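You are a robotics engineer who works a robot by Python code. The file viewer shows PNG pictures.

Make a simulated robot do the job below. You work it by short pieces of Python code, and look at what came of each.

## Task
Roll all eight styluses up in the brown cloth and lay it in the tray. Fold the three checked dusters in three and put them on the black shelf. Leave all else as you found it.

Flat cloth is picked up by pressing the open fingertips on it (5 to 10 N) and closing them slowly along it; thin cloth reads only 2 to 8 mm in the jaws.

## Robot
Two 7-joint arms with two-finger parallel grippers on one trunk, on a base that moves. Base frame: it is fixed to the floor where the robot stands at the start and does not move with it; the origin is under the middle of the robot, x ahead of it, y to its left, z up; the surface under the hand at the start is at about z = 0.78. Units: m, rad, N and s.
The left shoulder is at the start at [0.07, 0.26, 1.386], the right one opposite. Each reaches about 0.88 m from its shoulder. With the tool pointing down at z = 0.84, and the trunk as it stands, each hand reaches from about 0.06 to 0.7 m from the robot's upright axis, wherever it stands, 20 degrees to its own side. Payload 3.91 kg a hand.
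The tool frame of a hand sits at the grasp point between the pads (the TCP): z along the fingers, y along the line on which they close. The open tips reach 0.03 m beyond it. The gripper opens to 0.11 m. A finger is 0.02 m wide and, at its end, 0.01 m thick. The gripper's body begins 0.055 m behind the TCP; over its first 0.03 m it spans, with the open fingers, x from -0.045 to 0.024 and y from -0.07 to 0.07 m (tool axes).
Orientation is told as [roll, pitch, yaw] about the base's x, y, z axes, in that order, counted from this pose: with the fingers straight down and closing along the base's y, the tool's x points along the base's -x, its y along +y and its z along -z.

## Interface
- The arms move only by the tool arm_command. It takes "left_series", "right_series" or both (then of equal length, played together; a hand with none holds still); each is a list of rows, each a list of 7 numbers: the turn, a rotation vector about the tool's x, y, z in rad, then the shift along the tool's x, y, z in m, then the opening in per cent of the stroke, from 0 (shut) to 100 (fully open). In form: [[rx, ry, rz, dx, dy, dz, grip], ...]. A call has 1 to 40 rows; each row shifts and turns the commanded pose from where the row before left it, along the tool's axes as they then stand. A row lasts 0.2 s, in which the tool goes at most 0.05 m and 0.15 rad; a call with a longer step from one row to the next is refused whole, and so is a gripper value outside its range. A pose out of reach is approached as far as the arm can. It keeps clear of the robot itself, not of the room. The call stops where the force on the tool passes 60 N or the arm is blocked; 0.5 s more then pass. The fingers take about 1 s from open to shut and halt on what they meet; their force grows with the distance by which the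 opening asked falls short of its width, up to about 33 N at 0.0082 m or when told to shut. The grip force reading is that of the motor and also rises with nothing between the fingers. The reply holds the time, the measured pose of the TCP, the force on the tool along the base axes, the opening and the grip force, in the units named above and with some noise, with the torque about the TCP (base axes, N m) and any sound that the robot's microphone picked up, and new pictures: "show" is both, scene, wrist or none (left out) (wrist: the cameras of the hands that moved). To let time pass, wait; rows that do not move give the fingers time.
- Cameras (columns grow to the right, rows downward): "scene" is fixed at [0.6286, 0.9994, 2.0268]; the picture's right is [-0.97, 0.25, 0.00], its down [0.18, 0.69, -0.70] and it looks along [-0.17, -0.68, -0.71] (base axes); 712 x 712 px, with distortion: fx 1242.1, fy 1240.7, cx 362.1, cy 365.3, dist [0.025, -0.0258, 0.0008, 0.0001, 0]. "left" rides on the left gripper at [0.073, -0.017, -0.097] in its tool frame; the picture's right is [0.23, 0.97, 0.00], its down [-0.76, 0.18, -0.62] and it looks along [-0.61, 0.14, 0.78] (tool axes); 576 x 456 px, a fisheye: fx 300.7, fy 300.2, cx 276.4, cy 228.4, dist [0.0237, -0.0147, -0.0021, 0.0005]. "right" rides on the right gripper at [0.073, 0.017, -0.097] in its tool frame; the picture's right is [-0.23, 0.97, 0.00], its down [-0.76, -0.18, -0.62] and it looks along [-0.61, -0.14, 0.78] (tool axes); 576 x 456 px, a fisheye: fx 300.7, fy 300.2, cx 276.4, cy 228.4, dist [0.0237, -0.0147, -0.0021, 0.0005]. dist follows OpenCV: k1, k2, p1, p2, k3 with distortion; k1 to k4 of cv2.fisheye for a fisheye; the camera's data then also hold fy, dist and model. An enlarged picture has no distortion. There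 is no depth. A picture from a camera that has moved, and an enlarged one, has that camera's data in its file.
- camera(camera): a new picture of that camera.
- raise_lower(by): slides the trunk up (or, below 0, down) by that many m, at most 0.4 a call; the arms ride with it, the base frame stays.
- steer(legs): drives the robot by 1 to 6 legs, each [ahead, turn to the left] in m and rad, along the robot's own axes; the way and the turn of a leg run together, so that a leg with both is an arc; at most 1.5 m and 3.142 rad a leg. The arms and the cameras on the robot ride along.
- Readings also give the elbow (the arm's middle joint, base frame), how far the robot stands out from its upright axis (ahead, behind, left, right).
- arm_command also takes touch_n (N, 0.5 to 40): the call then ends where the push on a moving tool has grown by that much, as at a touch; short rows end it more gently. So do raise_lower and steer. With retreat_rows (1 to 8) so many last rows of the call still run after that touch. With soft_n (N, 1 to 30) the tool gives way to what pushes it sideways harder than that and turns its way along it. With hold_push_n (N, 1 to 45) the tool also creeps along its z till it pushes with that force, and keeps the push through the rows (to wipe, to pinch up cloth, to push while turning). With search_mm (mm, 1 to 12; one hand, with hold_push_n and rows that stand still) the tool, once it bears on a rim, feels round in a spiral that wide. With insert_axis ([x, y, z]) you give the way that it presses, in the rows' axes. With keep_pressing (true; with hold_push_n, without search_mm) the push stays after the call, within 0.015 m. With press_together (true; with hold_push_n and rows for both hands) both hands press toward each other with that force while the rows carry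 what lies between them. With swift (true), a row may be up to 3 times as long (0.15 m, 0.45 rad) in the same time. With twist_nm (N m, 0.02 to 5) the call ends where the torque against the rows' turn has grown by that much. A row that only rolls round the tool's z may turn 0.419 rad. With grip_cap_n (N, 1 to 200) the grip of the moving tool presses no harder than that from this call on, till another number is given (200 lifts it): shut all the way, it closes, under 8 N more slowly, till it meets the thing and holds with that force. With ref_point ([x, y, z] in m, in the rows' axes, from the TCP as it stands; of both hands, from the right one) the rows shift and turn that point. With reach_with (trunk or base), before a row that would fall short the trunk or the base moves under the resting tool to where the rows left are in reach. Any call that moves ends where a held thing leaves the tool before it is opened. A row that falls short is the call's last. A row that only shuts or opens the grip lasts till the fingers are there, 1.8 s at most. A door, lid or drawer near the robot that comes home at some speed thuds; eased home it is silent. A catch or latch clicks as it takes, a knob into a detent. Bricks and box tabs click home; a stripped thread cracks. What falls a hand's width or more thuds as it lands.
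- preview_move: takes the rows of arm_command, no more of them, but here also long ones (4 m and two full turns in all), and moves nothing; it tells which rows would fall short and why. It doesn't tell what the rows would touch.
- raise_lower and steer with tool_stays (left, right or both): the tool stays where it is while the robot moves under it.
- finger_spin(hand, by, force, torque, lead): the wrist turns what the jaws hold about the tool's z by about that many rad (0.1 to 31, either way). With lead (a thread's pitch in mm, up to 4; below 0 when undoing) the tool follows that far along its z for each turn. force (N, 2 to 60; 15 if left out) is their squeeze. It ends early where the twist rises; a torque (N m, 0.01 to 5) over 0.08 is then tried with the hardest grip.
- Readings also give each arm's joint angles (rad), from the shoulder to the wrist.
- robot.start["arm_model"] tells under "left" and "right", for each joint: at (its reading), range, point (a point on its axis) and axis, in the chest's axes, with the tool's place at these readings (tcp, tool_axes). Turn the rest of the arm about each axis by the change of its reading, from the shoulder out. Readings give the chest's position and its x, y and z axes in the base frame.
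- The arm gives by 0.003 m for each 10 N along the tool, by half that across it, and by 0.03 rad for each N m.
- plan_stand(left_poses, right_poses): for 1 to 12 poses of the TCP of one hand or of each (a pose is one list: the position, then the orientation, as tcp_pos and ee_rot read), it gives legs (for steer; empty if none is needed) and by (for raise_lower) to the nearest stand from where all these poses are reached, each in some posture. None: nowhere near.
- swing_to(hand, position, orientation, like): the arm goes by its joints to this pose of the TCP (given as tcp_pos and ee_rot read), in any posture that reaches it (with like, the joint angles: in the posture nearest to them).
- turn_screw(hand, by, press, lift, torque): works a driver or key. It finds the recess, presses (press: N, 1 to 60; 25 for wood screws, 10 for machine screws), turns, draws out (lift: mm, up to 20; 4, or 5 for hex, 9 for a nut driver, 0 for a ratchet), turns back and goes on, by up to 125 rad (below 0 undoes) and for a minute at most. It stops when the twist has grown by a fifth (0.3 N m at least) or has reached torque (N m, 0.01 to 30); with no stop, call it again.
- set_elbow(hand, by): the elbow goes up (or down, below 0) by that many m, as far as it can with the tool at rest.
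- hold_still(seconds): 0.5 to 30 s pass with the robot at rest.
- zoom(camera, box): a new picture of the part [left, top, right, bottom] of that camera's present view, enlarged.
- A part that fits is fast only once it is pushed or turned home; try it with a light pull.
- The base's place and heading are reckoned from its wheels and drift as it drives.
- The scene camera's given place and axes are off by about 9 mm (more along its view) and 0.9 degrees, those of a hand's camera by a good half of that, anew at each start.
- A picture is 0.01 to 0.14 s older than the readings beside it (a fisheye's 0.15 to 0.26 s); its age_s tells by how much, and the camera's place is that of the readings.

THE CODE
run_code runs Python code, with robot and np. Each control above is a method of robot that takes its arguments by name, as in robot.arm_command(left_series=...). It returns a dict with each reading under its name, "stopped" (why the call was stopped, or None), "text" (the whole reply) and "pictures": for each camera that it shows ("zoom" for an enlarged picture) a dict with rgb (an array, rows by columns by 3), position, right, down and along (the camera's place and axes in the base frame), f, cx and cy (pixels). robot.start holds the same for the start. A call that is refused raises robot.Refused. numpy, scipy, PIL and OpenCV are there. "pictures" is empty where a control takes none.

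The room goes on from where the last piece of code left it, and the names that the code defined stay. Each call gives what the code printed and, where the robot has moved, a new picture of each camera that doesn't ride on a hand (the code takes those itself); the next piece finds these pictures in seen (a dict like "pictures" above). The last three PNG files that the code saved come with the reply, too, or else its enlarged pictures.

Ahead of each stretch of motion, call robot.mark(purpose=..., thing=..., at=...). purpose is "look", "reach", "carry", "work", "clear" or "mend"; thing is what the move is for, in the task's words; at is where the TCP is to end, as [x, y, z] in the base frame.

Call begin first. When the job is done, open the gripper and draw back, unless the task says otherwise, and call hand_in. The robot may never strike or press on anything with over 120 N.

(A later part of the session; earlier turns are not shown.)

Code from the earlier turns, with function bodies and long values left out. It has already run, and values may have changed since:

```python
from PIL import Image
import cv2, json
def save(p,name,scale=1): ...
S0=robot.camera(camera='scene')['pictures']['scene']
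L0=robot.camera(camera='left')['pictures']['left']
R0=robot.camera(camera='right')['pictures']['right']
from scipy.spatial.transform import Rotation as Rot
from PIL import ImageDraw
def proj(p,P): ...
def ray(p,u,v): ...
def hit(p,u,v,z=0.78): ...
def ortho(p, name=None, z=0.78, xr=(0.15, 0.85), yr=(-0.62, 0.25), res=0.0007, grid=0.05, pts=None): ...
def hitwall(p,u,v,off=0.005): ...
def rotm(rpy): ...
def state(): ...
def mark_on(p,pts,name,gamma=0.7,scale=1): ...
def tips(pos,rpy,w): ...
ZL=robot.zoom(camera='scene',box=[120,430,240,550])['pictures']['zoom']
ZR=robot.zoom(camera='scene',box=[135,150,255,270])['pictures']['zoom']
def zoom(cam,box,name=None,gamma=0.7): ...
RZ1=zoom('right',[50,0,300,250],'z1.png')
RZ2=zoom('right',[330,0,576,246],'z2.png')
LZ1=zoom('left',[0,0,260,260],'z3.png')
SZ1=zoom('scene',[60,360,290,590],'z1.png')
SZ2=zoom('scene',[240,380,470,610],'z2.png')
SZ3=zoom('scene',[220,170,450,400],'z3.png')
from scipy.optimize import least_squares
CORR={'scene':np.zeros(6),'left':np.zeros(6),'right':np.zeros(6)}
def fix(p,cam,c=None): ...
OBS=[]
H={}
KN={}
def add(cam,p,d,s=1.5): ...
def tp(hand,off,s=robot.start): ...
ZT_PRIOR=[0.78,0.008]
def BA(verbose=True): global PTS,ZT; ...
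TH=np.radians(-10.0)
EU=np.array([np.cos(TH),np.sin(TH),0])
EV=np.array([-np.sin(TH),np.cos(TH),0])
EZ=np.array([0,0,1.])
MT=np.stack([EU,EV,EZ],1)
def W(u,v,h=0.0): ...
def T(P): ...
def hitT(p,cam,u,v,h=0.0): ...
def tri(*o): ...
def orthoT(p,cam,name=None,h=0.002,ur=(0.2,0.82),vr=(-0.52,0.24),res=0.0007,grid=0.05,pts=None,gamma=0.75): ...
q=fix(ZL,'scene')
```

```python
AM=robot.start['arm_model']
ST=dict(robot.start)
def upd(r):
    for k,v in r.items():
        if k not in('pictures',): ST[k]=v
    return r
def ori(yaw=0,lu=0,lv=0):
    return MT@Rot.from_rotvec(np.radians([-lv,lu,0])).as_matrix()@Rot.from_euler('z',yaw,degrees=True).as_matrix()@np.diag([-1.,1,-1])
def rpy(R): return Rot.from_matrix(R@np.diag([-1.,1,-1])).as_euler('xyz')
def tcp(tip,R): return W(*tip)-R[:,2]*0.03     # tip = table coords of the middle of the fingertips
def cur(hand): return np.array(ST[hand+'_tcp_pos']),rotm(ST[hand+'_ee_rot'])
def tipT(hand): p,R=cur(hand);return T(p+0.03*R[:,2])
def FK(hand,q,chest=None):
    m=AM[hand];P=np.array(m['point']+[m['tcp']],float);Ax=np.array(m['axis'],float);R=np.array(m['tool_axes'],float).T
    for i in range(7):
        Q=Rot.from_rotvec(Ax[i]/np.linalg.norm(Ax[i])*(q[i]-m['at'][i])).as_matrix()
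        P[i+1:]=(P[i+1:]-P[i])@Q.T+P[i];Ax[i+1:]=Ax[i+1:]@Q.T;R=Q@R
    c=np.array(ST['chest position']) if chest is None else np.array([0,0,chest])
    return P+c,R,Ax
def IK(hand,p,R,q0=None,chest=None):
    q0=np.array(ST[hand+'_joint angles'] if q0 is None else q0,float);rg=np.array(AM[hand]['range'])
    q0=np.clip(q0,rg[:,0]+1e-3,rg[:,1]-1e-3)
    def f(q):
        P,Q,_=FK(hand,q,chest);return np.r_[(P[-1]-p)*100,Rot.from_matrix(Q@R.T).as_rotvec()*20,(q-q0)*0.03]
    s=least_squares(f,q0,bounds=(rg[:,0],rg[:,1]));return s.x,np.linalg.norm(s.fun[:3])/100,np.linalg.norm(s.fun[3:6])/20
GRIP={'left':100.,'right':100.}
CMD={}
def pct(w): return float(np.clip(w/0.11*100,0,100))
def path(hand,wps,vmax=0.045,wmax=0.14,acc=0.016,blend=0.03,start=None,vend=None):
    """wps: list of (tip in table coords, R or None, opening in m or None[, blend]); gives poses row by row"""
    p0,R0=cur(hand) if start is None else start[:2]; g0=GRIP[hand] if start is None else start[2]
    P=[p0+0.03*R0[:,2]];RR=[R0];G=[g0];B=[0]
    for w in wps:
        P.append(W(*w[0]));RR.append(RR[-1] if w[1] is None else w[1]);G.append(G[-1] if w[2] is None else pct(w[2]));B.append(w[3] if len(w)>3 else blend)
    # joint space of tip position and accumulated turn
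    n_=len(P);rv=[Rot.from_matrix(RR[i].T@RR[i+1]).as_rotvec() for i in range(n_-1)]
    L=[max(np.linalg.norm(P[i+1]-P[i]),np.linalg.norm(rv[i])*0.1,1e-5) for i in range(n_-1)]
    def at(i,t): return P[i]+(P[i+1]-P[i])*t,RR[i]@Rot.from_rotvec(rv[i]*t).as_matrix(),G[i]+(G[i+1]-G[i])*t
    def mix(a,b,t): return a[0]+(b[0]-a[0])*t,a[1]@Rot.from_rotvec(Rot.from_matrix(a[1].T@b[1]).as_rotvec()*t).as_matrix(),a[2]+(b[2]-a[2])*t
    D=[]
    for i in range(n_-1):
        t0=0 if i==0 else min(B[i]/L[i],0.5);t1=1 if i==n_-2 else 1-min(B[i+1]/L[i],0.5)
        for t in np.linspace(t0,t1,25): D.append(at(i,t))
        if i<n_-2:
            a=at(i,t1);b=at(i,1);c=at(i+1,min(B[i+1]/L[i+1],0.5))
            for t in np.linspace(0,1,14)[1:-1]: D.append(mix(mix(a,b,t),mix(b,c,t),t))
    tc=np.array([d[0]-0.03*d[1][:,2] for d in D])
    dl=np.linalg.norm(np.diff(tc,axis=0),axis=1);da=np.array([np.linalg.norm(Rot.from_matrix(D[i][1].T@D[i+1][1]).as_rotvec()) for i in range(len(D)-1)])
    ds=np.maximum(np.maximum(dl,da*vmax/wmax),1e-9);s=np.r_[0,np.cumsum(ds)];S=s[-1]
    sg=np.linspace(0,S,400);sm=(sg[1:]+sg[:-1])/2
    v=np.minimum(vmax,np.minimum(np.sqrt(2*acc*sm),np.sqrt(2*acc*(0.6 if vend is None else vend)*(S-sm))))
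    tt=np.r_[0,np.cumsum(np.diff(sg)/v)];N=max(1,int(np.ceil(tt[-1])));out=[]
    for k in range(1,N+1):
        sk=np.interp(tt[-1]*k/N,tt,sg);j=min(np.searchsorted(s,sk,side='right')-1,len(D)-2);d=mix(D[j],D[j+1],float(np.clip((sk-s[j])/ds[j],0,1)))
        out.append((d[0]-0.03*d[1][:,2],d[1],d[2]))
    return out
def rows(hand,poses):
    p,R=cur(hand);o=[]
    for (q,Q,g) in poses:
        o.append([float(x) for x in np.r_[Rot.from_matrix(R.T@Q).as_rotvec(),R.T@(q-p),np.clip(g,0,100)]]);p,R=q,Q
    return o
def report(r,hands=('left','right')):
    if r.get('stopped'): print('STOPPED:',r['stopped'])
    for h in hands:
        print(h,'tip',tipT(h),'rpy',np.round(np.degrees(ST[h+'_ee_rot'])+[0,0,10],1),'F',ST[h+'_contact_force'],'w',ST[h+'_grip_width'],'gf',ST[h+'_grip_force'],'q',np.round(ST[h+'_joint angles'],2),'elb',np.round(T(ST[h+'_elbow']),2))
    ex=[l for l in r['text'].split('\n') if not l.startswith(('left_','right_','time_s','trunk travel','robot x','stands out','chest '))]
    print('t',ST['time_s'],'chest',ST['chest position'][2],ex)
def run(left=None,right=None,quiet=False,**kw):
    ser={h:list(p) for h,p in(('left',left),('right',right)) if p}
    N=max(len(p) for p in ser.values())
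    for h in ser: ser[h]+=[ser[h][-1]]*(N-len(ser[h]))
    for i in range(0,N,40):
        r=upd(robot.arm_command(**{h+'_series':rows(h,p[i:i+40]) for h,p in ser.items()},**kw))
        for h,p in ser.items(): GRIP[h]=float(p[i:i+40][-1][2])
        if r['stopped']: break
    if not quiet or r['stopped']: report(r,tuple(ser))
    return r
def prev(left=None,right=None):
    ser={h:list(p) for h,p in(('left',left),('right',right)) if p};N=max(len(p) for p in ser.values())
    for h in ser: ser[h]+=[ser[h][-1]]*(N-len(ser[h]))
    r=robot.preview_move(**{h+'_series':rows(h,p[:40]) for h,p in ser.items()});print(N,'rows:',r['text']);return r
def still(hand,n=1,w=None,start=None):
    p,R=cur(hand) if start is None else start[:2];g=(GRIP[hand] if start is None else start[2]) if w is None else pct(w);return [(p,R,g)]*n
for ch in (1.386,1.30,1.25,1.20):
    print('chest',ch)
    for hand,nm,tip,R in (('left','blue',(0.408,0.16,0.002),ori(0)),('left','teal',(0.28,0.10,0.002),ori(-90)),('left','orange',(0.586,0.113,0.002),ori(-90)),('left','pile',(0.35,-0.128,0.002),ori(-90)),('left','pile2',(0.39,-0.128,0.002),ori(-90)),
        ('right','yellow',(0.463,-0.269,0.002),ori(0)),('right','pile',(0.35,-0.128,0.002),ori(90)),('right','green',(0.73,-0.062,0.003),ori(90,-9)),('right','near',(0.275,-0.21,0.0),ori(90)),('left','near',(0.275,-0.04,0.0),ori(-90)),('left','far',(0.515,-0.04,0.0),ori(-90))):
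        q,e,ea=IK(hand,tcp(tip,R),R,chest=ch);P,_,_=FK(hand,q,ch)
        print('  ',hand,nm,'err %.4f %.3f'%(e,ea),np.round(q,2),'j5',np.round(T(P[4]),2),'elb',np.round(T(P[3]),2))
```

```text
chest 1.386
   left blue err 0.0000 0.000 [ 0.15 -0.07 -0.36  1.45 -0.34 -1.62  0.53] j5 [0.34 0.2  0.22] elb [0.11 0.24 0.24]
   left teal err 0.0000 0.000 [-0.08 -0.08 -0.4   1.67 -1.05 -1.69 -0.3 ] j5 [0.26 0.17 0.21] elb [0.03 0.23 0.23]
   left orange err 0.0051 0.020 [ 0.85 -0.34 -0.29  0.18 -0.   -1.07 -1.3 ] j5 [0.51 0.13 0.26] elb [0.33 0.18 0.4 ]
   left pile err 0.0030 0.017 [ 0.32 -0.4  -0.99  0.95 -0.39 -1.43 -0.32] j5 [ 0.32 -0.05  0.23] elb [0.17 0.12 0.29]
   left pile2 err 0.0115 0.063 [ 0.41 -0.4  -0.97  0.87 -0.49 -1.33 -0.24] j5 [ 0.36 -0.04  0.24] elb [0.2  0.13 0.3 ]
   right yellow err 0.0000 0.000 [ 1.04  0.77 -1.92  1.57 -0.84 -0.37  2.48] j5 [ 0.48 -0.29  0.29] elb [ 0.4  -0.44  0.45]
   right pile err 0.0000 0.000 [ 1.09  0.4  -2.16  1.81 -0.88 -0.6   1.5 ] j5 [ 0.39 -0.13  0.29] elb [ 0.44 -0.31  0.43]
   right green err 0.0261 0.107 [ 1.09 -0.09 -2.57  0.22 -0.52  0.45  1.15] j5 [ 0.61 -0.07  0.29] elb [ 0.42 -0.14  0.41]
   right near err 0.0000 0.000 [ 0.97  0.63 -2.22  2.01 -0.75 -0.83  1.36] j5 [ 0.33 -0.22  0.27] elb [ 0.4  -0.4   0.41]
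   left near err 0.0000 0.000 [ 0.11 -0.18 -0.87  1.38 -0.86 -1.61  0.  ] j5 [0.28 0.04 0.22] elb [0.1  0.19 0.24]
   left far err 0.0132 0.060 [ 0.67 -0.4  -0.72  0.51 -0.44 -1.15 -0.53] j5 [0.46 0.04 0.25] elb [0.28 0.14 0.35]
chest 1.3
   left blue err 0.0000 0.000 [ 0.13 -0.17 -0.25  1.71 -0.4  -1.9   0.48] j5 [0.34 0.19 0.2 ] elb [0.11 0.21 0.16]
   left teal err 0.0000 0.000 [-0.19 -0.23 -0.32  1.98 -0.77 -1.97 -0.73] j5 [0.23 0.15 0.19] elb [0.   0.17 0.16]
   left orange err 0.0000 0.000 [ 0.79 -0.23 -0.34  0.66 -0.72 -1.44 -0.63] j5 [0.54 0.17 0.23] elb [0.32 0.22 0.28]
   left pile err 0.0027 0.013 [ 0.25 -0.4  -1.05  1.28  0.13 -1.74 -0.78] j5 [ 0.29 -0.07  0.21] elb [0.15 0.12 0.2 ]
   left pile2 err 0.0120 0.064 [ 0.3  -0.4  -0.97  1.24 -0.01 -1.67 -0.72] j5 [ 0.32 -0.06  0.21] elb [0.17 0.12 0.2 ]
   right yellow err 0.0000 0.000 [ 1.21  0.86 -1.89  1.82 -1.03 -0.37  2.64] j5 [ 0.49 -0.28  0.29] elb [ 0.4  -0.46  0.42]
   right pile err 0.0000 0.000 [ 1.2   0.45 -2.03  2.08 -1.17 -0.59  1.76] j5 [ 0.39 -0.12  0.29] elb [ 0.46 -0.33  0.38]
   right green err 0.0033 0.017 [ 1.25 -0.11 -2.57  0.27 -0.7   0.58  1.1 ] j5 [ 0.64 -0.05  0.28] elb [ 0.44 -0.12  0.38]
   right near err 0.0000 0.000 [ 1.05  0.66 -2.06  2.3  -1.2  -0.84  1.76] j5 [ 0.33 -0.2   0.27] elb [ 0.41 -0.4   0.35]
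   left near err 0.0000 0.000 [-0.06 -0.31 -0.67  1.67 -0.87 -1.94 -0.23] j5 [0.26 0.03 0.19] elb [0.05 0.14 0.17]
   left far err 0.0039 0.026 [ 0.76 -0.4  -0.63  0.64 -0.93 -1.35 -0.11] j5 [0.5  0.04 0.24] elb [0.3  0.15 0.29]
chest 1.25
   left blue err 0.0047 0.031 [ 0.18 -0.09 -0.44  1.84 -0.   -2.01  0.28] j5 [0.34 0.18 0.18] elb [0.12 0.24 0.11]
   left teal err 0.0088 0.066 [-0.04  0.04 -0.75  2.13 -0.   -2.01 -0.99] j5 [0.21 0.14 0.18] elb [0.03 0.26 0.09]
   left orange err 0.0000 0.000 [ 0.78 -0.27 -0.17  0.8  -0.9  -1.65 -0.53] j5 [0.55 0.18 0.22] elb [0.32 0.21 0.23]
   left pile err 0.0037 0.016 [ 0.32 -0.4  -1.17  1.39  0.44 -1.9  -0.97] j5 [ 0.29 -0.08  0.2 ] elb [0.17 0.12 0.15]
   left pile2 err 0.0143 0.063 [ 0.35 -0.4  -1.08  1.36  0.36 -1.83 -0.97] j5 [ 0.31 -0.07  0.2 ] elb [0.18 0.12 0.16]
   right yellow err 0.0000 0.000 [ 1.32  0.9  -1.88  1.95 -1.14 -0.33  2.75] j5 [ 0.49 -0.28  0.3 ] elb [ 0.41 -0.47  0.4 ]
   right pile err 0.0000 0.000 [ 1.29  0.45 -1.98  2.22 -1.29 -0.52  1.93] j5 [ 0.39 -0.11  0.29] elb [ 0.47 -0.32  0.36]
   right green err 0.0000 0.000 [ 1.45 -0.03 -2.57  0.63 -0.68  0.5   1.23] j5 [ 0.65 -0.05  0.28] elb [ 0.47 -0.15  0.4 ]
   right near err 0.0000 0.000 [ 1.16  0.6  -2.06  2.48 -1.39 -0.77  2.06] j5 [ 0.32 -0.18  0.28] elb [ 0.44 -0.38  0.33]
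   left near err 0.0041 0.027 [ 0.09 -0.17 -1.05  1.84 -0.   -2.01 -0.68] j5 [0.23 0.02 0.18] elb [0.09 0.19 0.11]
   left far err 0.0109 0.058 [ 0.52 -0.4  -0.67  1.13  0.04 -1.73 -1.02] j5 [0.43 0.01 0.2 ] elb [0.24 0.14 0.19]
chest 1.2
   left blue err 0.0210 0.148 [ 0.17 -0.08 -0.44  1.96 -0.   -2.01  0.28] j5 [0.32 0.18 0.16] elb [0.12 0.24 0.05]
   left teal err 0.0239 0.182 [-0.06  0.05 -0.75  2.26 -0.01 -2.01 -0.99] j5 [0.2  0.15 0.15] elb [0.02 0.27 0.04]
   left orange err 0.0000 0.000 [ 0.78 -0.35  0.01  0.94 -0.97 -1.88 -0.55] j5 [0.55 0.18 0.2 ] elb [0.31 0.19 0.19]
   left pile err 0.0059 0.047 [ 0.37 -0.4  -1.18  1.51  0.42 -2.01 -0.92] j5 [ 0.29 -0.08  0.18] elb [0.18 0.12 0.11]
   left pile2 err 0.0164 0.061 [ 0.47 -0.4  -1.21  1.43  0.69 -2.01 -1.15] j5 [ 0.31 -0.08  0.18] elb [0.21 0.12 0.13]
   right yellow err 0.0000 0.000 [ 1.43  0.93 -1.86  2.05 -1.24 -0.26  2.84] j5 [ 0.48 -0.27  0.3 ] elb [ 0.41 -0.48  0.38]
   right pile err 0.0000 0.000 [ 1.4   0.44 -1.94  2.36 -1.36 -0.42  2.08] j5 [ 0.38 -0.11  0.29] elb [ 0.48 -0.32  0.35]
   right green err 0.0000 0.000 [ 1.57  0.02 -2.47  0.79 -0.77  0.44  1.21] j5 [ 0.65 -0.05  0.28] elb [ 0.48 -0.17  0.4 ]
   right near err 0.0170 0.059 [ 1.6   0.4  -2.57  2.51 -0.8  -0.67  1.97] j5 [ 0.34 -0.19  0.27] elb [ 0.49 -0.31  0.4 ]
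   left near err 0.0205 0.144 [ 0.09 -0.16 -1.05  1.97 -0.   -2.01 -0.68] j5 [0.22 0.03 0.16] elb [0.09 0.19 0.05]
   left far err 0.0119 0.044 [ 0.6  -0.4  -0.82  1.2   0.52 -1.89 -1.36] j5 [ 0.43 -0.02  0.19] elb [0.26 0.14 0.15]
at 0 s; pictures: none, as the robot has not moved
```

```python
def FKf(hand,q):
    m=AM[hand];P=np.array(m['point']+[m['tcp']],float);Ax=np.array(m['axis'],float);R=np.array(m['tool_axes'],float).T
    for i in range(7):
        a=Ax[i]/np.linalg.norm(Ax[i]);t=q[i]-m['at'][i];K=np.array([[0,-a[2],a[1]],[a[2],0,-a[0]],[-a[1],a[0],0]])
        Q=np.eye(3)+np.sin(t)*K+(1-np.cos(t))*K@K
        P[i+1:]=(P[i+1:]-P[i])@Q.T+P[i];Ax[i+1:]=Ax[i+1:]@Q.T;R=Q@R
    return P,R,Ax
def chestpose(stand=None):
    if stand is None: return np.array(ST['chest position']),np.array(ST['chest axes']).T
    u,v,hd,ch=stand;c=EU*u+EV*v+EZ*ch;return c,Rot.from_euler('z',hd-10,degrees=True).as_matrix()
def FK(hand,q,stand=None):
    P,R,Ax=FKf(hand,q);c,C=chestpose(stand);return P@C.T+c,C@R,Ax@C.T
def IK(hand,p,R,q0=None,stand=None,marg=0.0):
    c,C=chestpose(stand);p=C.T@(p-c);R=C.T@R
    q=np.array(ST[hand+'_joint angles'] if q0 is None else q0,float);rg=np.array(AM[hand]['range'])+[marg,-marg];q=np.clip(q,rg[:,0],rg[:,1])
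    for it in range(80):
        P,Q,Ax=FKf(hand,q);e=np.r_[p-P[-1],0.2*Rot.from_matrix(R@Q.T).as_rotvec()]
        if np.linalg.norm(e)<2e-4: break
        J=np.vstack([np.cross(Ax,P[-1]-P[:7]).T,0.2*Ax.T]);act=np.ones(7)
        for k in range(3):
            Jw=J*act;dq=Jw.T@np.linalg.solve(Jw@Jw.T+2e-4*np.eye(6),e)
            bad=((q<=rg[:,0]+1e-9)&(dq<0))|((q>=rg[:,1]-1e-9)&(dq>0))
            if not bad.any(): break
            act[bad]=0
        q=np.clip(q+dq*min(1,0.3/max(np.abs(dq).max(),1e-9)),rg[:,0],rg[:,1])
    return q,np.linalg.norm(e)
SEED={'left':[[1.1,0.6,-1.9,1.6,-0.8,-0.4,0],[0.4,0,-0.8,1.3,-0.5,-1.4,0]],'right':[[1.1,0.6,-1.9,1.6,-0.8,-0.4,1.5],[0.4,0,-0.8,1.3,-0.5,-1.4,0]]}
def reach(hand,tip,R,stand,marg=0.08):
    return min(IK(hand,tcp(tip,R),R,q0,stand,marg)[1] for q0 in SEED[hand])
NEED=[('left','blue',(0.408,0.16,0.002),ori(0)),('left','teal',(0.28,0.10,0.002),ori(-90)),('left','orange',(0.586,0.113,0.002),ori(-90)),('left','pile',(0.39,-0.128,0.002),ori(-90)),
 ('left','near',(0.275,-0.06,0.0),ori(-90)),('left','far',(0.515,-0.06,0.0),ori(-90)),('left','grey',(0.66,0.15,0.0),ori(-90,-10)),('left','green',(0.73,-0.062,0.003),ori(-90,-9,15)),
 ('right','yellow',(0.463,-0.269,0.002),ori(0)),('right','green',(0.73,-0.062,0.003),ori(90,-9)),('right','near',(0.275,-0.2,0.0),ori(90)),('right','far',(0.515,-0.2,0.0),ori(90)),('right','tray',(0.625,-0.137,0.01),ori(90,-15)),
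 ('left','bdN',(0.27,-0.31,0),ori(-90)),('left','bdF',(0.46,-0.31,0),ori(-90)),('right','bdN',(0.27,-0.45,0),ori(90)),('left','gdN',(0.50,-0.32,0),ori(-90)),('right','gdN',(0.50,-0.45,0),ori(90))]
print(' '*26,' '.join('%6s'%(h[0]+n_[:5]) for h,n_,_,_ in NEED))
for stand in [(0,0,10,1.27),(0,0,0,1.3),(0,0,0,1.22),(0,0,-10,1.3),(0,0,-10,1.22),(0,0,-20,1.27),(0,0,-35,1.27),(0,-0.15,0,1.3),(0,-0.15,0,1.22),(0.03,-0.18,0,1.27),(0.03,-0.18,-15,1.27)]:
    print('%26s'%str(stand),' '.join('%6.0f'%(1000*reach(h,t,R,stand)) for h,n_,t,R in NEED))
```

```text
lblue  lteal lorang  lpile  lnear   lfar  lgrey lgreen ryello rgreen  rnear   rfar  rtray   lbdN   lbdF   rbdN   lgdN   rgdN
          (0, 0, 10, 1.27)      0      0      0     41      8     31      0     96      0      0      0      0      0    123    181      0    182      0
            (0, 0, 0, 1.3)      0      0      0      5      0      0      0     55      0     30      0      0      0     98    130      0    159      0
           (0, 0, 0, 1.22)     22      0      0      7      0      0      0     30      0      1      0      0      0    109    143      0    148      0
          (0, 0, -10, 1.3)      1      0      0      0      0      0      0     21      0     91      0      0      0     72     87      0    109      0
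         (0, 0, -10, 1.22)     35      0      0      0      0      0      0      0      0     58      0      0      0     81     83      0     91      0
         (0, 0, -20, 1.27)     16      0      0      0      0      0      0      0      0    150      0      0      0     44     34      0     65      0
         (0, 0, -35, 1.27)      7     15      0      0      0      0      0      0      0    191      0     33     80      0      0      0      0      0
        (0, -0.15, 0, 1.3)      0      0      0      0      0      0      0     15      0     94      0      0      0      0     36      0     52      0
       (0, -0.15, 0, 1.22)      0      6      0      0      0      0      0      0      7     72      0      0      0     25     28      5     41      0
    (0.03, -0.18, 0, 1.27)      0      0      0      0      0      0      0      0      7     83      0      0      0      5      9      0     21      0
  (0.03, -0.18, -15, 1.27)      0      7      0      0      0      0      0      0      0    147      0      3     48      0      0      0      0      0
at 0 s; pictures: none, as the robot has not moved
```

```python
SHELF=dict(u=0.626,v=0.22,h0=0.40,h1=0.445);WALL=0.78
def boxd(P,lo,hi): return np.linalg.norm(np.maximum(np.maximum(np.array(lo)-P,P-np.array(hi)),0),axis=-1)
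def toolpts(p,R,g):
    w=g/100*0.055
    pts=[(x,s*y,z) for s in(-1,1) for x,y,z in ((0.01,w+0.008,0.03),(-0.01,w+0.008,0.03),(0.012,w+0.018,-0.04),(-0.012,w+0.018,-0.04),(0.024,0.055,-0.055),(-0.024,0.055,-0.055),(0.024,0.055,-0.12),(-0.024,0.055,-0.12),(-0.045,0.025,-0.075),(-0.045,0.025,-0.12),(0.09,0.033,-0.085),(0.09,0.033,-0.115))]
    return p+np.array(pts)@R.T
def check(hand,poses,stand=None,q=None,verbose=True):
    q=np.array(ST[hand+'_joint angles']) if q is None else q;worst={'shelf':9,'wall':9,'table':9,'ik':0}
    for (p,R,g) in poses:
        q,e=IK(hand,p,R,q,stand);P,_,_=FK(hand,q,stand)
        S=[(P[3],0.07),(P[4],0.06),(P[5],0.058),(P[6],0.045)]+[(P[3]+(P[4]-P[3])*t,0.05) for t in(.3,.5,.7)]+[(x,0) for x in toolpts(p,R,g)]
        X=T(np.array([s[0] for s in S]));r=np.array([s[1] for s in S])
        worst['shelf']=min(worst['shelf'],(boxd(X,(SHELF['u'],-1,SHELF['h0']),(0.8,SHELF['v'],SHELF['h1']))-r).min())
        worst['wall']=min(worst['wall'],(WALL-X[:,0]-r).min());worst['table']=min(worst['table'],(X[:,2]-r).min());worst['ik']=max(worst['ik'],e)
    if verbose: print(hand,len(poses),{k:round(float(v),4) for k,v in worst.items()},'q end',np.round(q,2))
    return q
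STY={}
def sty(a,b):
    a=np.array(a);b=np.array(b);d=b-a;return dict(c=(a+b)/2,ang=np.degrees(np.arctan2(d[1],d[0])))
for k,a,b in (('yellow','yelN','yelF'),('blue','bluN','bluF'),('black','blkN','blkF'),('purple','purN','purF'),('red','redR','redL'),('orange','orR','orL'),('green','grR','grL')):
    STY[k]=sty(T(PTS[a]),T(PTS[b]));print(k,STY[k])
y=STY['yellow']
PR=path('right',[((y['c'][0],y['c'][1],0.19),ori(y['ang']),0.032)])
PL=path('left',[((0.33,0.29,0.21),ori(20),0.036)])
check('right',PR);check('left',PL);prev(PL,PR)
robot.mark(purpose='reach',thing='yellow stylus',at=list(tcp((y['c'][0],y['c'][1],0.0025),ori(0))))
r=run(PL,PR)
```

```text
yellow {'c': array([ 0.4628, -0.2691,  0.0059]), 'ang': np.float64(-0.6981047891267922)}
blue {'c': array([0.408 , 0.1596, 0.006 ]), 'ang': np.float64(0.00894654215827084)}
black {'c': array([0.3998, 0.1086, 0.0061]), 'ang': np.float64(-0.6334988315615939)}
purple {'c': array([0.3986, 0.0288, 0.0059]), 'ang': np.float64(2.879538470427007)}
red {'c': array([0.5158, 0.0998, 0.0062]), 'ang': np.float64(85.82973437960699)}
orange {'c': array([0.5863, 0.1133, 0.0058]), 'ang': np.float64(94.2098312051882)}
green {'c': array([ 0.7303, -0.0622,  0.0059]), 'ang': np.float64(89.28564435337871)}
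right 7 {'shelf': -0.0119, 'wall': 0.1352, 'table': 0.19, 'ik': 0.0001} q end [ 1.42  0.93 -1.84  2.06 -1.26 -0.26  2.85]
left 10 {'shelf': -0.005, 'wall': 0.1443, 'table': 0.1576, 'ik': 0.0553} q end [-0.03 -0.4   0.36  2.33 -0.6  -2.01  0.27]
10 rows: left hand would fall short: row 1, 2, 3, 4, 5, 6, 7, 8, 9, 10 (row 1: the arm would meet the robot's body; short by 0.006 m and 0.0 rad; another posture of the arm reaches the last pose; with reach_with the robot looks for a place from which the rows are in reach)
left tip [0.5841 0.2403 0.2127] rpy [ 0.  0. 10.] F [0.1, 0.0, -0.1] w 0.11 gf 0.1 q [ 0.68 -0.19 -0.03  1.29 -0.3  -2.    0.42] elb [0.29 0.24 0.34]
right tip [ 0.5797 -0.2604  0.1924] rpy [0.  0.1 9.4] F [0.3, -0.2, 0.0] w 0.105 gf 0.0 q [ 1.47  0.77 -1.84  1.58 -1.23 -0.08  2.39] elb [ 0.44 -0.43  0.57]
t 0.9 chest 1.3864 ["left hand out of reach, approached as far as the arm can: row 1 (row 1: the arm would meet the robot's body; short by 0.006 m and 0.0 rad)", "left joints allow a turn about the tool's z of: [0.0, -3.142]", "right joints allow a turn about the tool's z of: [0.698, -5.585]"]
at 1 s; pictures: scene
```

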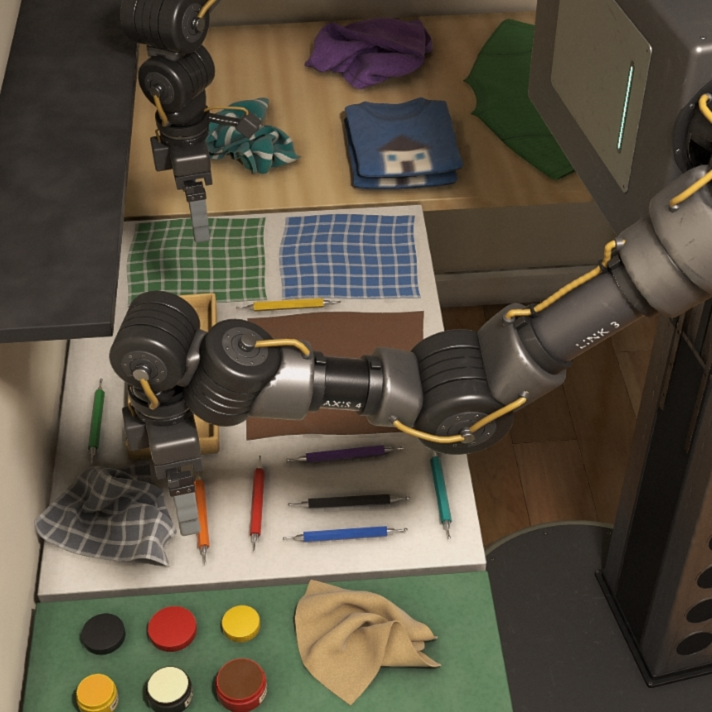

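```python
GRIP['left']=100.;GRIP['right']=95.
for wp in ([((0.56,0.25,0.15),ori(10),0.09)],[((0.55,0.27,0.15),ori(10),0.09),((0.40,0.33,0.13),ori(15),0.036)],[((0.55,0.30,0.19),ori(10),0.09),((0.36,0.33,0.19),ori(15),0.036)],[((0.50,0.30,0.21),ori(10,-10),0.09),((0.35,0.30,0.21),ori(20,0),0.036)]):
    PL=path('left',wp);check('left',PL);prev(PL)
```

```text
left 5 {'shelf': -0.0086, 'wall': 0.1406, 'table': 0.15, 'ik': 0.0002} q end [ 0.57 -0.15 -0.05  1.29 -0.32 -1.88  0.43]
5 rows: every row is in reach
left 9 {'shelf': -0.0064, 'wall': 0.1419, 'table': 0.13, 'ik': 0.0057} q end [ 0.15 -0.   -0.01  1.88 -0.   -2.01  0.1 ]
9 rows: left hand would fall short: row 5, 6, 7, 8 (row 5: the arm would meet the robot's body; short by 0.041 m and 0.017 rad; another posture of the arm reaches the last pose; with reach_with the robot looks for a place from which the rows are in reach)
left 10 {'shelf': -0.0048, 'wall': 0.1418, 'table': 0.1595, 'ik': 0.0433} q end [ 0.02 -0.    0.01  2.16 -0.   -2.01  0.08]
10 rows: left hand would fall short: row 2, 3, 4, 5, 6, 7, 8, 9, 10 (row 2: the arm would meet the robot's body; short by 0.015 m and 0.0 rad; another posture of the arm reaches the last pose; with reach_with the robot looks for a place from which the rows are in reach)
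left 10 {'shelf': -0.0014, 'wall': 0.147, 'table': 0.1581, 'ik': 0.0549} q end [-0.02 -0.   -0.07  2.26 -0.01 -2.01  0.25]
10 rows: left hand would fall short: row 2, 3, 4, 5, 6, 7, 8, 9, 10 (row 2: the arm would meet the robot's body; short by 0.021 m and 0.035 rad; another posture of the arm reaches the last pose; with reach_with the robot looks for a place from which the rows are in reach)
at 1 s; pictures: scene
```

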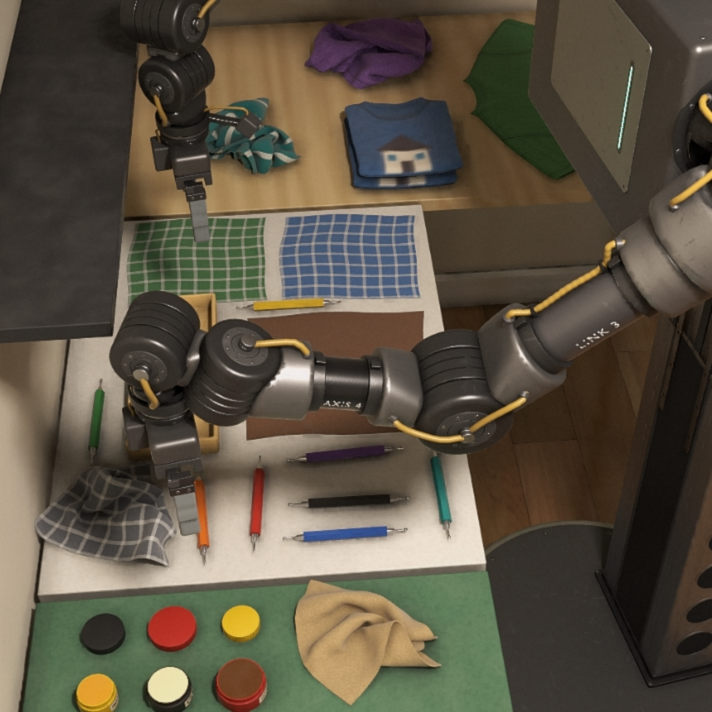

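```python
PL=path('left',[((0.565,0.25,0.165),ori(10),0.09),((0.52,0.28,0.14),ori(12),0.06)]);qa=check('left',PL);prev(PL)
Rw=ori(20);pw=tcp((0.33,0.29,0.21),Rw)
for q0 in ([1.2,0.9,-1.85,2.0,-1.1,-0.3,-1.5],[0.9,0.9,-1.5,2.0,-1.1,-0.8,-1.0],[1.0,1.0,-1.7,2.1,-1.1,-0.5,2.5]):
    qb,e=IK('left',pw,Rw,q0,marg=0.1);print(qb,e)
    for t in np.linspace(0,1,6):
        P,R,_=FK('left',qa+(qb-qa)*t);print('   ',np.round(T(P[-1]),2),np.round(T(P[5]),2),np.round(T(P[3]),2),np.round(np.degrees(rpy(R))))
```

```text
left 6 {'shelf': -0.0079, 'wall': 0.1411, 'table': 0.14, 'ik': 0.0001} q end [ 0.46 -0.12  0.02  1.46 -0.34 -1.93  0.39]
6 rows: every row is in reach
[ 1.7434  0.4732 -2.3212  2.2592 -0.9354 -0.2764 -2.902 ] 0.0002708437614304353
    [0.52 0.28 0.17] [0.52 0.28 0.36] [0.22 0.26 0.28] [0. 0. 2.]
    [0.65 0.2  0.36] [0.52 0.18 0.5 ] [0.29 0.3  0.34] [ 40. -15. -73.]
    [0.64 0.06 0.45] [0.47 0.1  0.53] [0.34 0.34 0.41] [  60.   35. -131.]
    [0.55 0.   0.4 ] [0.41 0.09 0.49] [0.36 0.39 0.49] [-24.  58. 109.]
    [0.45 0.09 0.29] [0.37 0.17 0.44] [0.36 0.43 0.57] [-33.  11.  52.]
    [0.33 0.29 0.24] [0.33 0.29 0.43] [0.34 0.48 0.65] [ 0. -0. 10.]
[ 1.7342  0.4804 -2.3047  2.2592 -0.952  -0.2771 -2.902 ] 0.0003423624417973724
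    [0.52 0.28 0.17] [0.52 0.28 0.36] [0.22 0.26 0.28] [0. 0. 2.]
    [0.65 0.2  0.35] [0.52 0.18 0.5 ] [0.29 0.3  0.34] [ 40. -15. -73.]
    [0.64 0.07 0.45] [0.47 0.1  0.53] [0.34 0.34 0.41] [  60.   35. -130.]
    [0.55 0.   0.4 ] [0.41 0.1  0.49] [0.36 0.39 0.49] [-24.  58. 109.]
    [0.45 0.09 0.29] [0.37 0.17 0.44] [0.36 0.43 0.57] [-33.  11.  52.]
    [0.33 0.29 0.24] [0.33 0.29 0.43] [0.34 0.48 0.64] [ 0. -0. 10.]
[ 1.2243  0.7961 -1.5477  2.1391 -1.3661 -0.2428  2.902 ] 0.0488819196942617
    [0.52 0.28 0.17] [0.52 0.28 0.36] [0.22 0.26 0.28] [0. 0. 2.]
    [0.63 0.28 0.29] [0.52 0.24 0.45] [0.26 0.32 0.31] [  2. -35.   4.]
    [0.65 0.21 0.37] [0.49 0.22 0.47] [0.28 0.39 0.36] [-10. -55.   1.]
    [0.59 0.17 0.35] [0.45 0.22 0.46] [0.29 0.45 0.41] [-20. -51.  -5.]
    [0.49 0.2  0.28] [0.4  0.27 0.43] [0.28 0.51 0.46] [-20. -28.  -9.]
    [0.34 0.31 0.23] [0.35 0.34 0.41] [0.25 0.56 0.51] [-9.  3.  2.]
at 1 s; pictures: scene
```

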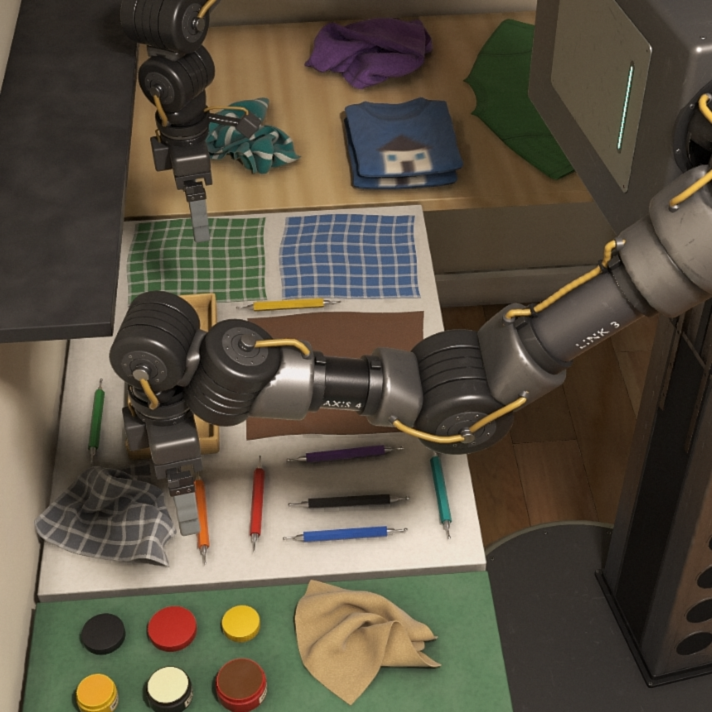

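```python
for e in ((0.50,0.28,0.15),(0.48,0.28,0.15),(0.46,0.275,0.14)):
    PL=path('left',[((0.565,0.25,0.165),ori(0),0.09),(e,ori(-74),0.036)]);qa=check('left',PL);prev(PL)
PR=path('right',[((y['c'][0],y['c'][1],0.18),ori(y['ang']),0.032)]);prev(None,PR);
```

```text
left 14 {'shelf': -0.0077, 'wall': 0.1413, 'table': 0.15, 'ik': 0.0002} q end [ 0.42 -0.17  0.11  1.55 -0.5  -2.01 -1.04]
14 rows: left hand would fall short: row 4, 5, 6, 7, 8, 9, 10, 11, 12 (row 4: the arm would meet the robot's body; short by 0.011 m and 0.14 rad; another posture of the arm reaches the last pose; with reach_with the robot looks for a place from which the rows are in reach)
left 14 {'shelf': -0.0077, 'wall': 0.1413, 'table': 0.15, 'ik': 0.002} q end [ 0.36 -0.05 -0.14  1.65 -0.   -2.01 -1.32]
14 rows: left hand would fall short: row 3, 4, 5, 6, 7, 8, 9, 10, 11, 12 (row 3: the arm would meet the robot's body; short by 0.016 m and 0.105 rad; another posture of the arm reaches the last pose; with reach_with the robot looks for a place from which the rows are in reach)
left 14 {'shelf': -0.0077, 'wall': 0.1413, 'table': 0.14, 'ik': 0.0013} q end [ 0.3  -0.05 -0.15  1.71 -0.   -2.01 -1.31]
14 rows: left hand would fall short: row 3, 4, 5, 6, 7, 8, 9, 10, 11, 13 (row 3: the arm would meet the robot's body; short by 0.017 m and 0.105 rad; another posture of the arm reaches the last pose; with reach_with the robot looks for a place from which the rows are in reach)
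7 rows: every row is in reach
at 1 s; pictures: scene
```

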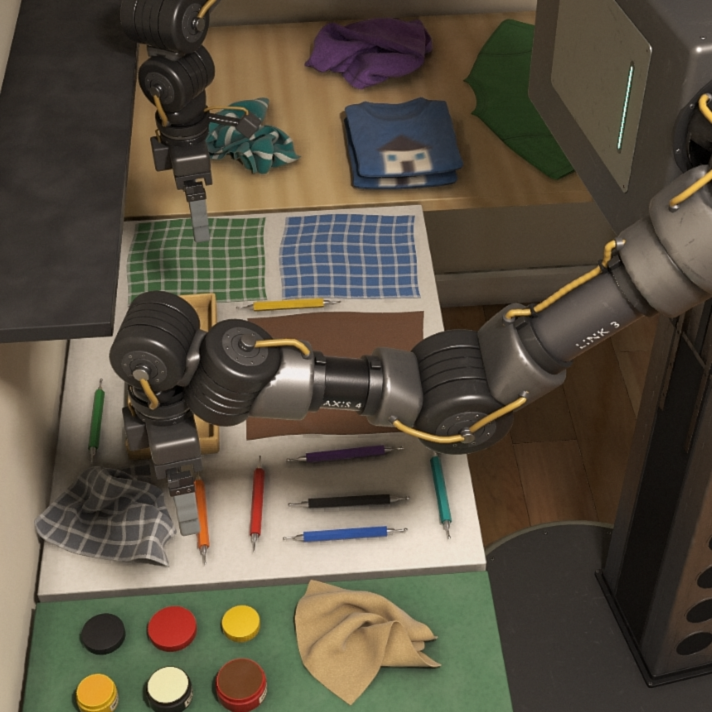

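```python
def go(left=None,right=None,**kw):
    ser={h:list(p) for h,p in(('left',left),('right',right)) if p};N=max(len(p) for p in ser.values())
    for h in ser: ser[h]+=[ser[h][-1]]*(N-len(ser[h]))
    t=robot.preview_move(**{h+'_series':rows(h,p[:40]) for h,p in ser.items()})['text']
    if 'fall short' in t: raise RuntimeError('preview: '+t)
    return run(left,right,**kw)
PL=path('left',[((0.565,0.25,0.165),ori(10),0.09),((0.52,0.28,0.14),ori(12),0.05)])
robot.mark(purpose='reach',thing='yellow stylus',at=list(tcp((y['c'][0],y['c'][1],0.0025),ori(0))))
r=go(PL,PR)
robot.mark(purpose='reach',thing='red stylus',at=list(tcp((0.45,0.27,0.2),ori(-74))))
r=upd(robot.set_elbow(hand='left',by=0.17));report(r)
```

```text
left tip [0.5192 0.2799 0.1406] rpy [ 0.   0.1 12.1] F [-0.1, -0.2, 0.0] w 0.0499 gf 0.1 q [ 0.46 -0.12  0.01  1.46 -0.33 -1.94  0.38] elb [0.22 0.26 0.28]
right tip [ 0.4626 -0.2686  0.1801] rpy [-0.2  0.  -0.7] F [0.1, 0.0, -0.2] w 0.0315 gf 0.0 q [ 1.39  0.92 -1.84  2.04 -1.25 -0.28  2.84] elb [ 0.41 -0.48  0.55]
t 3.0 chest 1.3868 ["left joints allow a turn about the tool's z of: [0.0, -3.316]", "right joints allow a turn about the tool's z of: [0.175, -5.934]"]
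left tip [0.5197 0.2795 0.1403] rpy [-0.1  0.  12.1] F [0.0, 0.1, -0.2] w 0.0499 gf 0.1 q [ 0.52 -0.23  0.31  1.37 -0.95 -2.    0.77] elb [0.24 0.23 0.3 ]
right tip [ 0.463  -0.2689  0.1795] rpy [-0.2  0.1 -0.7] F [0.0, 0.0, 0.1] w 0.0315 gf 0.0 q [ 1.39  0.92 -1.84  2.04 -1.25 -0.28  2.84] elb [ 0.41 -0.48  0.55]
t 4.2 chest 1.3866 ['left hand out of reach, approached as far as the arm can: row 1']
at 4 s; pictures: scene
```

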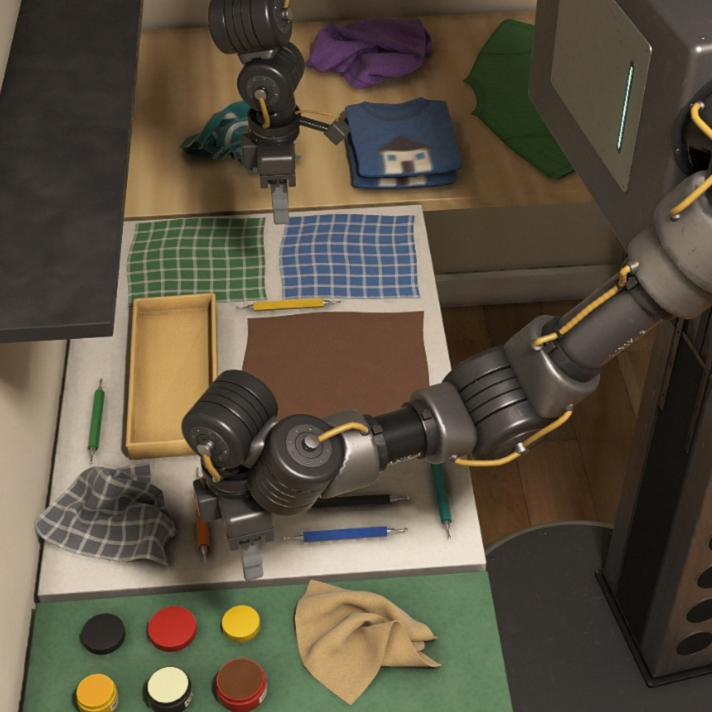

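```python
def trace(hand,q,sgn,n=60,step=0.08,stand=None,lim=True):
    P,R,Ax=FKf(hand,q);p=P[-1].copy();out=[];d0=None;rg=np.array(AM[hand]['range']);q=np.array(q,float)
    for k in range(n):
        P,Q,Ax=FKf(hand,q);J=np.vstack([np.cross(Ax,P[-1]-P[:7]).T,0.2*Ax.T]);d=np.linalg.svd(J)[2][-1]
        if d0 is None: d*=sgn*np.sign(d[4])
        elif d@d0<0: d=-d
        d0=d;q=q+d*step
        for i in range(4):
            P,Q,Ax=FKf(hand,q);J=np.vstack([np.cross(Ax,P[-1]-P[:7]).T,0.2*Ax.T]);q=q+np.linalg.pinv(J)@np.r_[p-P[-1],0.2*Rot.from_matrix(R@Q.T).as_rotvec()]
        if lim and((q<rg[:,0]-0.02)|(q>rg[:,1]+0.02)).any(): break
        out.append(q.copy())
    return out
for s in (1,-1):
    o=trace('left',ST['left_joint angles'],s,n=90,lim=False);print('dir',s)
    for q in o[::5]:
        P,_,_=FK('left',q);print(np.round(q,2),'elb',np.round(T(P[3]),3),'j5',np.round(T(P[4]),2))
```

```text
dir 1
[ 0.51 -0.22  0.28  1.39 -0.89 -1.99  0.73] elb [0.241 0.232 0.298] j5 [0.46 0.32 0.33]
[ 0.47 -0.17  0.13  1.44 -0.58 -1.95  0.54] elb [0.229 0.245 0.289] j5 [0.45 0.3  0.33]
[ 0.45 -0.11 -0.01  1.46 -0.27 -1.93  0.35] elb [0.221 0.259 0.283] j5 [0.45 0.29 0.33]
[ 0.45 -0.06 -0.15  1.47  0.05 -1.93  0.16] elb [0.219 0.275 0.282] j5 [0.45 0.28 0.33]
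[ 0.47 -0.01 -0.3   1.46  0.36 -1.94 -0.03] elb [0.222 0.29  0.284] j5 [0.45 0.26 0.33]
[ 0.51  0.04 -0.44  1.42  0.67 -1.96 -0.23] elb [0.231 0.305 0.291] j5 [0.45 0.25 0.33]
[ 0.57  0.07 -0.58  1.37  0.98 -2.   -0.42] elb [0.244 0.318 0.302] j5 [0.46 0.24 0.33]
[ 0.64  0.11 -0.74  1.29  1.27 -2.08 -0.6 ] elb [0.26  0.329 0.317] j5 [0.47 0.23 0.32]
[ 0.72  0.13 -0.92  1.19  1.54 -2.2  -0.76] elb [0.279 0.34  0.335] j5 [0.48 0.23 0.32]
[ 0.81  0.16 -1.14  1.09  1.76 -2.37 -0.86] elb [0.298 0.35  0.357] j5 [0.49 0.23 0.3 ]
[ 0.91  0.18 -1.39  0.99  1.93 -2.59 -0.89] elb [0.315 0.357 0.38 ] j5 [0.5  0.24 0.29]
[ 1.    0.18 -1.65  0.89  2.07 -2.82 -0.88] elb [0.33  0.358 0.402] j5 [0.51 0.26 0.29]
[ 1.08  0.15 -1.91  0.8   2.19 -3.06 -0.83] elb [0.344 0.353 0.421] j5 [0.52 0.28 0.28]
[ 1.14  0.11 -2.16  0.68  2.31 -3.3  -0.76] elb [0.354 0.341 0.434] j5 [0.53 0.29 0.28]
[ 1.17  0.05 -2.4   0.54  2.42 -3.55 -0.68] elb [0.359 0.325 0.438] j5 [0.54 0.3  0.29]
[ 1.15 -0.01 -2.6   0.33  2.51 -3.79 -0.61] elb [0.357 0.307 0.429] j5 [0.55 0.31 0.3 ]
[ 1.08 -0.05 -2.68  0.05  2.46 -4.   -0.7 ] elb [0.344 0.292 0.405] j5 [0.56 0.33 0.31]
[ 1.   -0.07 -2.63 -0.19  2.3  -4.08 -0.94] elb [0.328 0.279 0.381] j5 [0.55 0.34 0.31]
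dir -1
[ 0.53 -0.24  0.34  1.36 -1.01 -2.01  0.81] elb [0.247 0.228 0.303] j5 [0.46 0.32 0.33]
[ 0.59 -0.28  0.51  1.28 -1.29 -2.09  0.99] elb [0.265 0.217 0.318] j5 [0.47 0.33 0.32]
[ 0.67 -0.33  0.7   1.19 -1.55 -2.21  1.14] elb [0.284 0.208 0.337] j5 [0.48 0.33 0.31]
[ 0.76 -0.38  0.93  1.08 -1.77 -2.38  1.23] elb [0.302 0.199 0.359] j5 [0.49 0.33 0.3 ]
[ 0.85 -0.41  1.19  0.99 -1.93 -2.59  1.26] elb [0.319 0.193 0.381] j5 [0.5  0.32 0.29]
[ 0.95 -0.43  1.47  0.9  -2.07 -2.81  1.25] elb [0.334 0.193 0.402] j5 [0.51 0.3  0.29]
[ 1.04 -0.42  1.74  0.8  -2.19 -3.04  1.21] elb [0.347 0.198 0.42 ] j5 [0.52 0.29 0.28]
[ 1.1  -0.38  2.01  0.7  -2.3  -3.28  1.14] elb [0.356 0.21  0.433] j5 [0.53 0.27 0.28]
[ 1.14 -0.33  2.25  0.56 -2.41 -3.51  1.06] elb [0.361 0.226 0.438] j5 [0.54 0.26 0.29]
[ 1.14 -0.27  2.46  0.37 -2.5  -3.76  0.99] elb [0.359 0.244 0.431] j5 [0.55 0.25 0.3 ]
[ 1.08 -0.22  2.54  0.08 -2.48 -3.98  1.05] elb [0.347 0.259 0.408] j5 [0.56 0.24 0.31]
[ 1.   -0.18  2.49 -0.16 -2.32 -4.08  1.27] elb [0.331 0.271 0.384] j5 [0.55 0.23 0.31]
[ 0.94 -0.14  2.35 -0.34 -2.15 -4.05  1.53] elb [0.317 0.289 0.367] j5 [0.53 0.22 0.31]
[ 0.93 -0.08  2.1  -0.41 -2.08 -3.85  1.72] elb [0.314 0.315 0.367] j5 [0.52 0.23 0.3 ]
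[ 0.95 -0.04  1.83 -0.4  -2.09 -3.59  1.84] elb [0.321 0.337 0.381] j5 [0.52 0.25 0.29]
[ 0.99 -0.01  1.55 -0.37 -2.13 -3.33  1.94] elb [0.331 0.35  0.399] j5 [0.52 0.27 0.28]
[ 1.02 -0.    1.27 -0.32 -2.18 -3.07  2.03] elb [0.342 0.354 0.418] j5 [0.52 0.29 0.28]
[ 1.05 -0.01  1.01 -0.25 -2.25 -2.81  2.14] elb [0.352 0.35  0.435] j5 [0.53 0.3  0.29]
at 4 s; pictures: none, as the robot has not moved
```

```python
def clear_q(hand,q,g=40,stand=None):
    P,R,_=FK(hand,q,stand)
    S=[(P[3],0.07),(P[4],0.06),(P[5],0.058),(P[6],0.045)]+[(P[3]+(P[4]-P[3])*t,0.05) for t in(.3,.5,.7)]+[(x,0) for x in toolpts(P[-1],R,g)]
    X=T(np.array([s[0] for s in S]));r=np.array([s[1] for s in S])
    return np.array([(boxd(X,(SHELF['u'],-1,SHELF['h0']),(0.8,SHELF['v'],SHELF['h1']))-r).min(),(WALL-X[:,0]-r).min(),(X[:,2]-r).min()])
qa=np.array(ST['left_joint angles'])
for tip,R in (((0.45,0.27,0.19),ori(-74)),((0.42,0.32,0.17),ori(-74)),((0.40,0.33,0.17),ori(-74)),((0.33,0.29,0.18),ori(-160))):
  for q0 in ([1.0,0.7,-1.8,1.8,-1.0,-0.5,1.0],[0.7,0.6,-1.3,1.9,-1.3,-0.9,1.0]):
    qb,e=IK('left',tcp(tip,R),R,q0,marg=0.1);C=np.array([clear_q('left',qa+(qb-qa)*t) for t in np.linspace(0,1,15)])
    print(tip,np.round(qb,2),round(e,4),C.min(0),'max u',max(T(FK('left',qa+(qb-qa)*t)[0][-1])[0] for t in np.linspace(0,1,15)))
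```

```text
(0.45, 0.27, 0.19) [ 1.39  0.47 -1.72  1.73 -1.37 -0.2   1.37] 0.0 [0.     0.0786 0.1406] max u 0.6643606288228229
(0.45, 0.27, 0.19) [ 1.4   0.46 -1.74  1.74 -1.35 -0.19  1.37] 0.0 [0.     0.0782 0.1406] max u 0.6649187510882224
(0.42, 0.32, 0.17) [ 1.31  0.61 -1.69  1.81 -1.36 -0.27  1.28] 0.0001 [0.     0.0834 0.1406] max u 0.6590799571053043
(0.42, 0.32, 0.17) [ 1.31  0.61 -1.68  1.81 -1.36 -0.27  1.28] 0.0 [0.     0.0837 0.1406] max u 0.6587690808541381
(0.4, 0.33, 0.17) [ 1.3   0.66 -1.69  1.88 -1.36 -0.29  1.31] 0.0 [0.     0.086  0.1406] max u 0.6573401995153977
(0.4, 0.33, 0.17) [ 1.3   0.67 -1.68  1.88 -1.36 -0.29  1.3 ] 0.0 [0.     0.0864 0.1406] max u 0.6569603881255501
(0.33, 0.29, 0.18) [ 1.38  0.61 -1.87  2.19 -1.32 -0.36  0.16] 0.0001 [0.     0.0866 0.1406] max u 0.6516620440551418
(0.33, 0.29, 0.18) [ 1.36  0.62 -1.83  2.19 -1.35 -0.36  0.15] 0.0002 [0.     0.0878 0.1406] max u 0.6504250914516415
at 4 s; pictures: none, as the robot has not moved
```

```python
Rw=ori(-74)
for mid,Rm in (((0.50,0.33,0.13),ori(0,-25)),((0.46,0.36,0.13),ori(-10,-30)),((0.46,0.34,0.15),ori(-20,-35)),((0.44,0.34,0.15),ori(-30,-35,10))):
    PL=path('left',[(((np.array(mid)+tipT('left'))/2+[0.02,0,0]),ori(10,-22),0.04),(mid,Rm,0.036)]);q1=check('left',PL);prev(PL)
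    for tip in ((0.45,0.27,0.19),(0.43,0.32,0.18)):
        qb,e=IK('left',tcp(tip,Rw),Rw,[1.0,0.7,-1.8,1.8,-1.0,-0.5,1.0],marg=0.1);C=np.array([clear_q('left',q1+(qb-q1)*t) for t in np.linspace(0,1,15)])
        print('   ',tip,np.round(qb,2),round(e,4),C.min(0),[np.round(T(FK('left',q1+(qb-q1)*t)[0][-1]),2) for t in (.25,.5,.75)])
```

```text
left 8 {'shelf': 0.0751, 'wall': 0.2071, 'table': 0.1258, 'ik': 0.0001} q end [ 0.27 -0.11  0.35  1.72 -1.21 -1.54  0.68]
8 rows: every row is in reach
    (0.45, 0.27, 0.19) [ 1.39  0.47 -1.72  1.73 -1.37 -0.2   1.37] 0.0 [0.0226 0.1387 0.1257] [array([0.6, 0.2, 0.3]), array([0.58, 0.09, 0.33]), array([0.52, 0.12, 0.27])]
    (0.43, 0.32, 0.18) [ 1.34  0.6  -1.69  1.79 -1.37 -0.24  1.28] 0.0001 [0.0277 0.1408 0.1257] [array([0.59, 0.22, 0.3 ]), array([0.58, 0.13, 0.32]), array([0.52, 0.17, 0.26])]
left 9 {'shelf': 0.0773, 'wall': 0.2091, 'table': 0.1228, 'ik': 0.0002} q end [ 0.21 -0.19  0.62  1.86 -1.38 -1.47  0.4 ]
9 rows: every row is in reach
    (0.45, 0.27, 0.19) [ 1.39  0.47 -1.72  1.73 -1.37 -0.2   1.37] 0.0 [0.0247 0.1453 0.1224] [array([0.59, 0.21, 0.33]), array([0.57, 0.08, 0.37]), array([0.51, 0.1 , 0.29])]
    (0.43, 0.32, 0.18) [ 1.34  0.6  -1.69  1.79 -1.37 -0.24  1.28] 0.0001 [0.0364 0.1472 0.1224] [array([0.58, 0.23, 0.32]), array([0.57, 0.12, 0.36]), array([0.51, 0.15, 0.28])]
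left 11 {'shelf': 0.0762, 'wall': 0.2085, 'table': 0.1395, 'ik': 0.0002} q end [ 0.15 -0.14  0.5   1.96 -1.4  -1.38  0.39]
11 rows: every row is in reach
    (0.45, 0.27, 0.19) [ 1.39  0.47 -1.72  1.73 -1.37 -0.2   1.37] 0.0 [0.0548 0.1739 0.1387] [array([0.56, 0.18, 0.32]), array([0.54, 0.07, 0.34]), array([0.49, 0.1 , 0.27])]
    (0.43, 0.32, 0.18) [ 1.34  0.6  -1.69  1.79 -1.37 -0.24  1.28] 0.0001 [0.0623 0.1768 0.1387] [array([0.56, 0.2 , 0.31]), array([0.54, 0.11, 0.33]), array([0.49, 0.15, 0.26])]
left 12 {'shelf': 0.077, 'wall': 0.2094, 'table': 0.1398, 'ik': 0.0002} q end [ 0.19 -0.4   0.44  2.01  0.85 -1.65 -2.03]
12 rows: left hand would fall short: row 10 (row 10: the arm would meet the robot's body; short by 0.007 m and 0.07 rad; another posture of the arm reaches the last pose; with reach_with the robot looks for a place from which the rows are in reach)
    (0.45, 0.27, 0.19) [ 1.39  0.47 -1.72  1.73 -1.37 -0.2   1.37] 0.0 [0.0118 0.0906 0.14  ] [array([0.63, 0.29, 0.43]), array([0.63, 0.06, 0.55]), array([ 0.55, -0.01,  0.37])]
    (0.43, 0.32, 0.18) [ 1.34  0.6  -1.69  1.79 -1.37 -0.24  1.28] 0.0001 [0.0152 0.0944 0.14  ] [array([0.62, 0.3 , 0.42]), array([0.64, 0.1 , 0.54]), array([0.56, 0.05, 0.36])]
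at 4 s; pictures: scene
```

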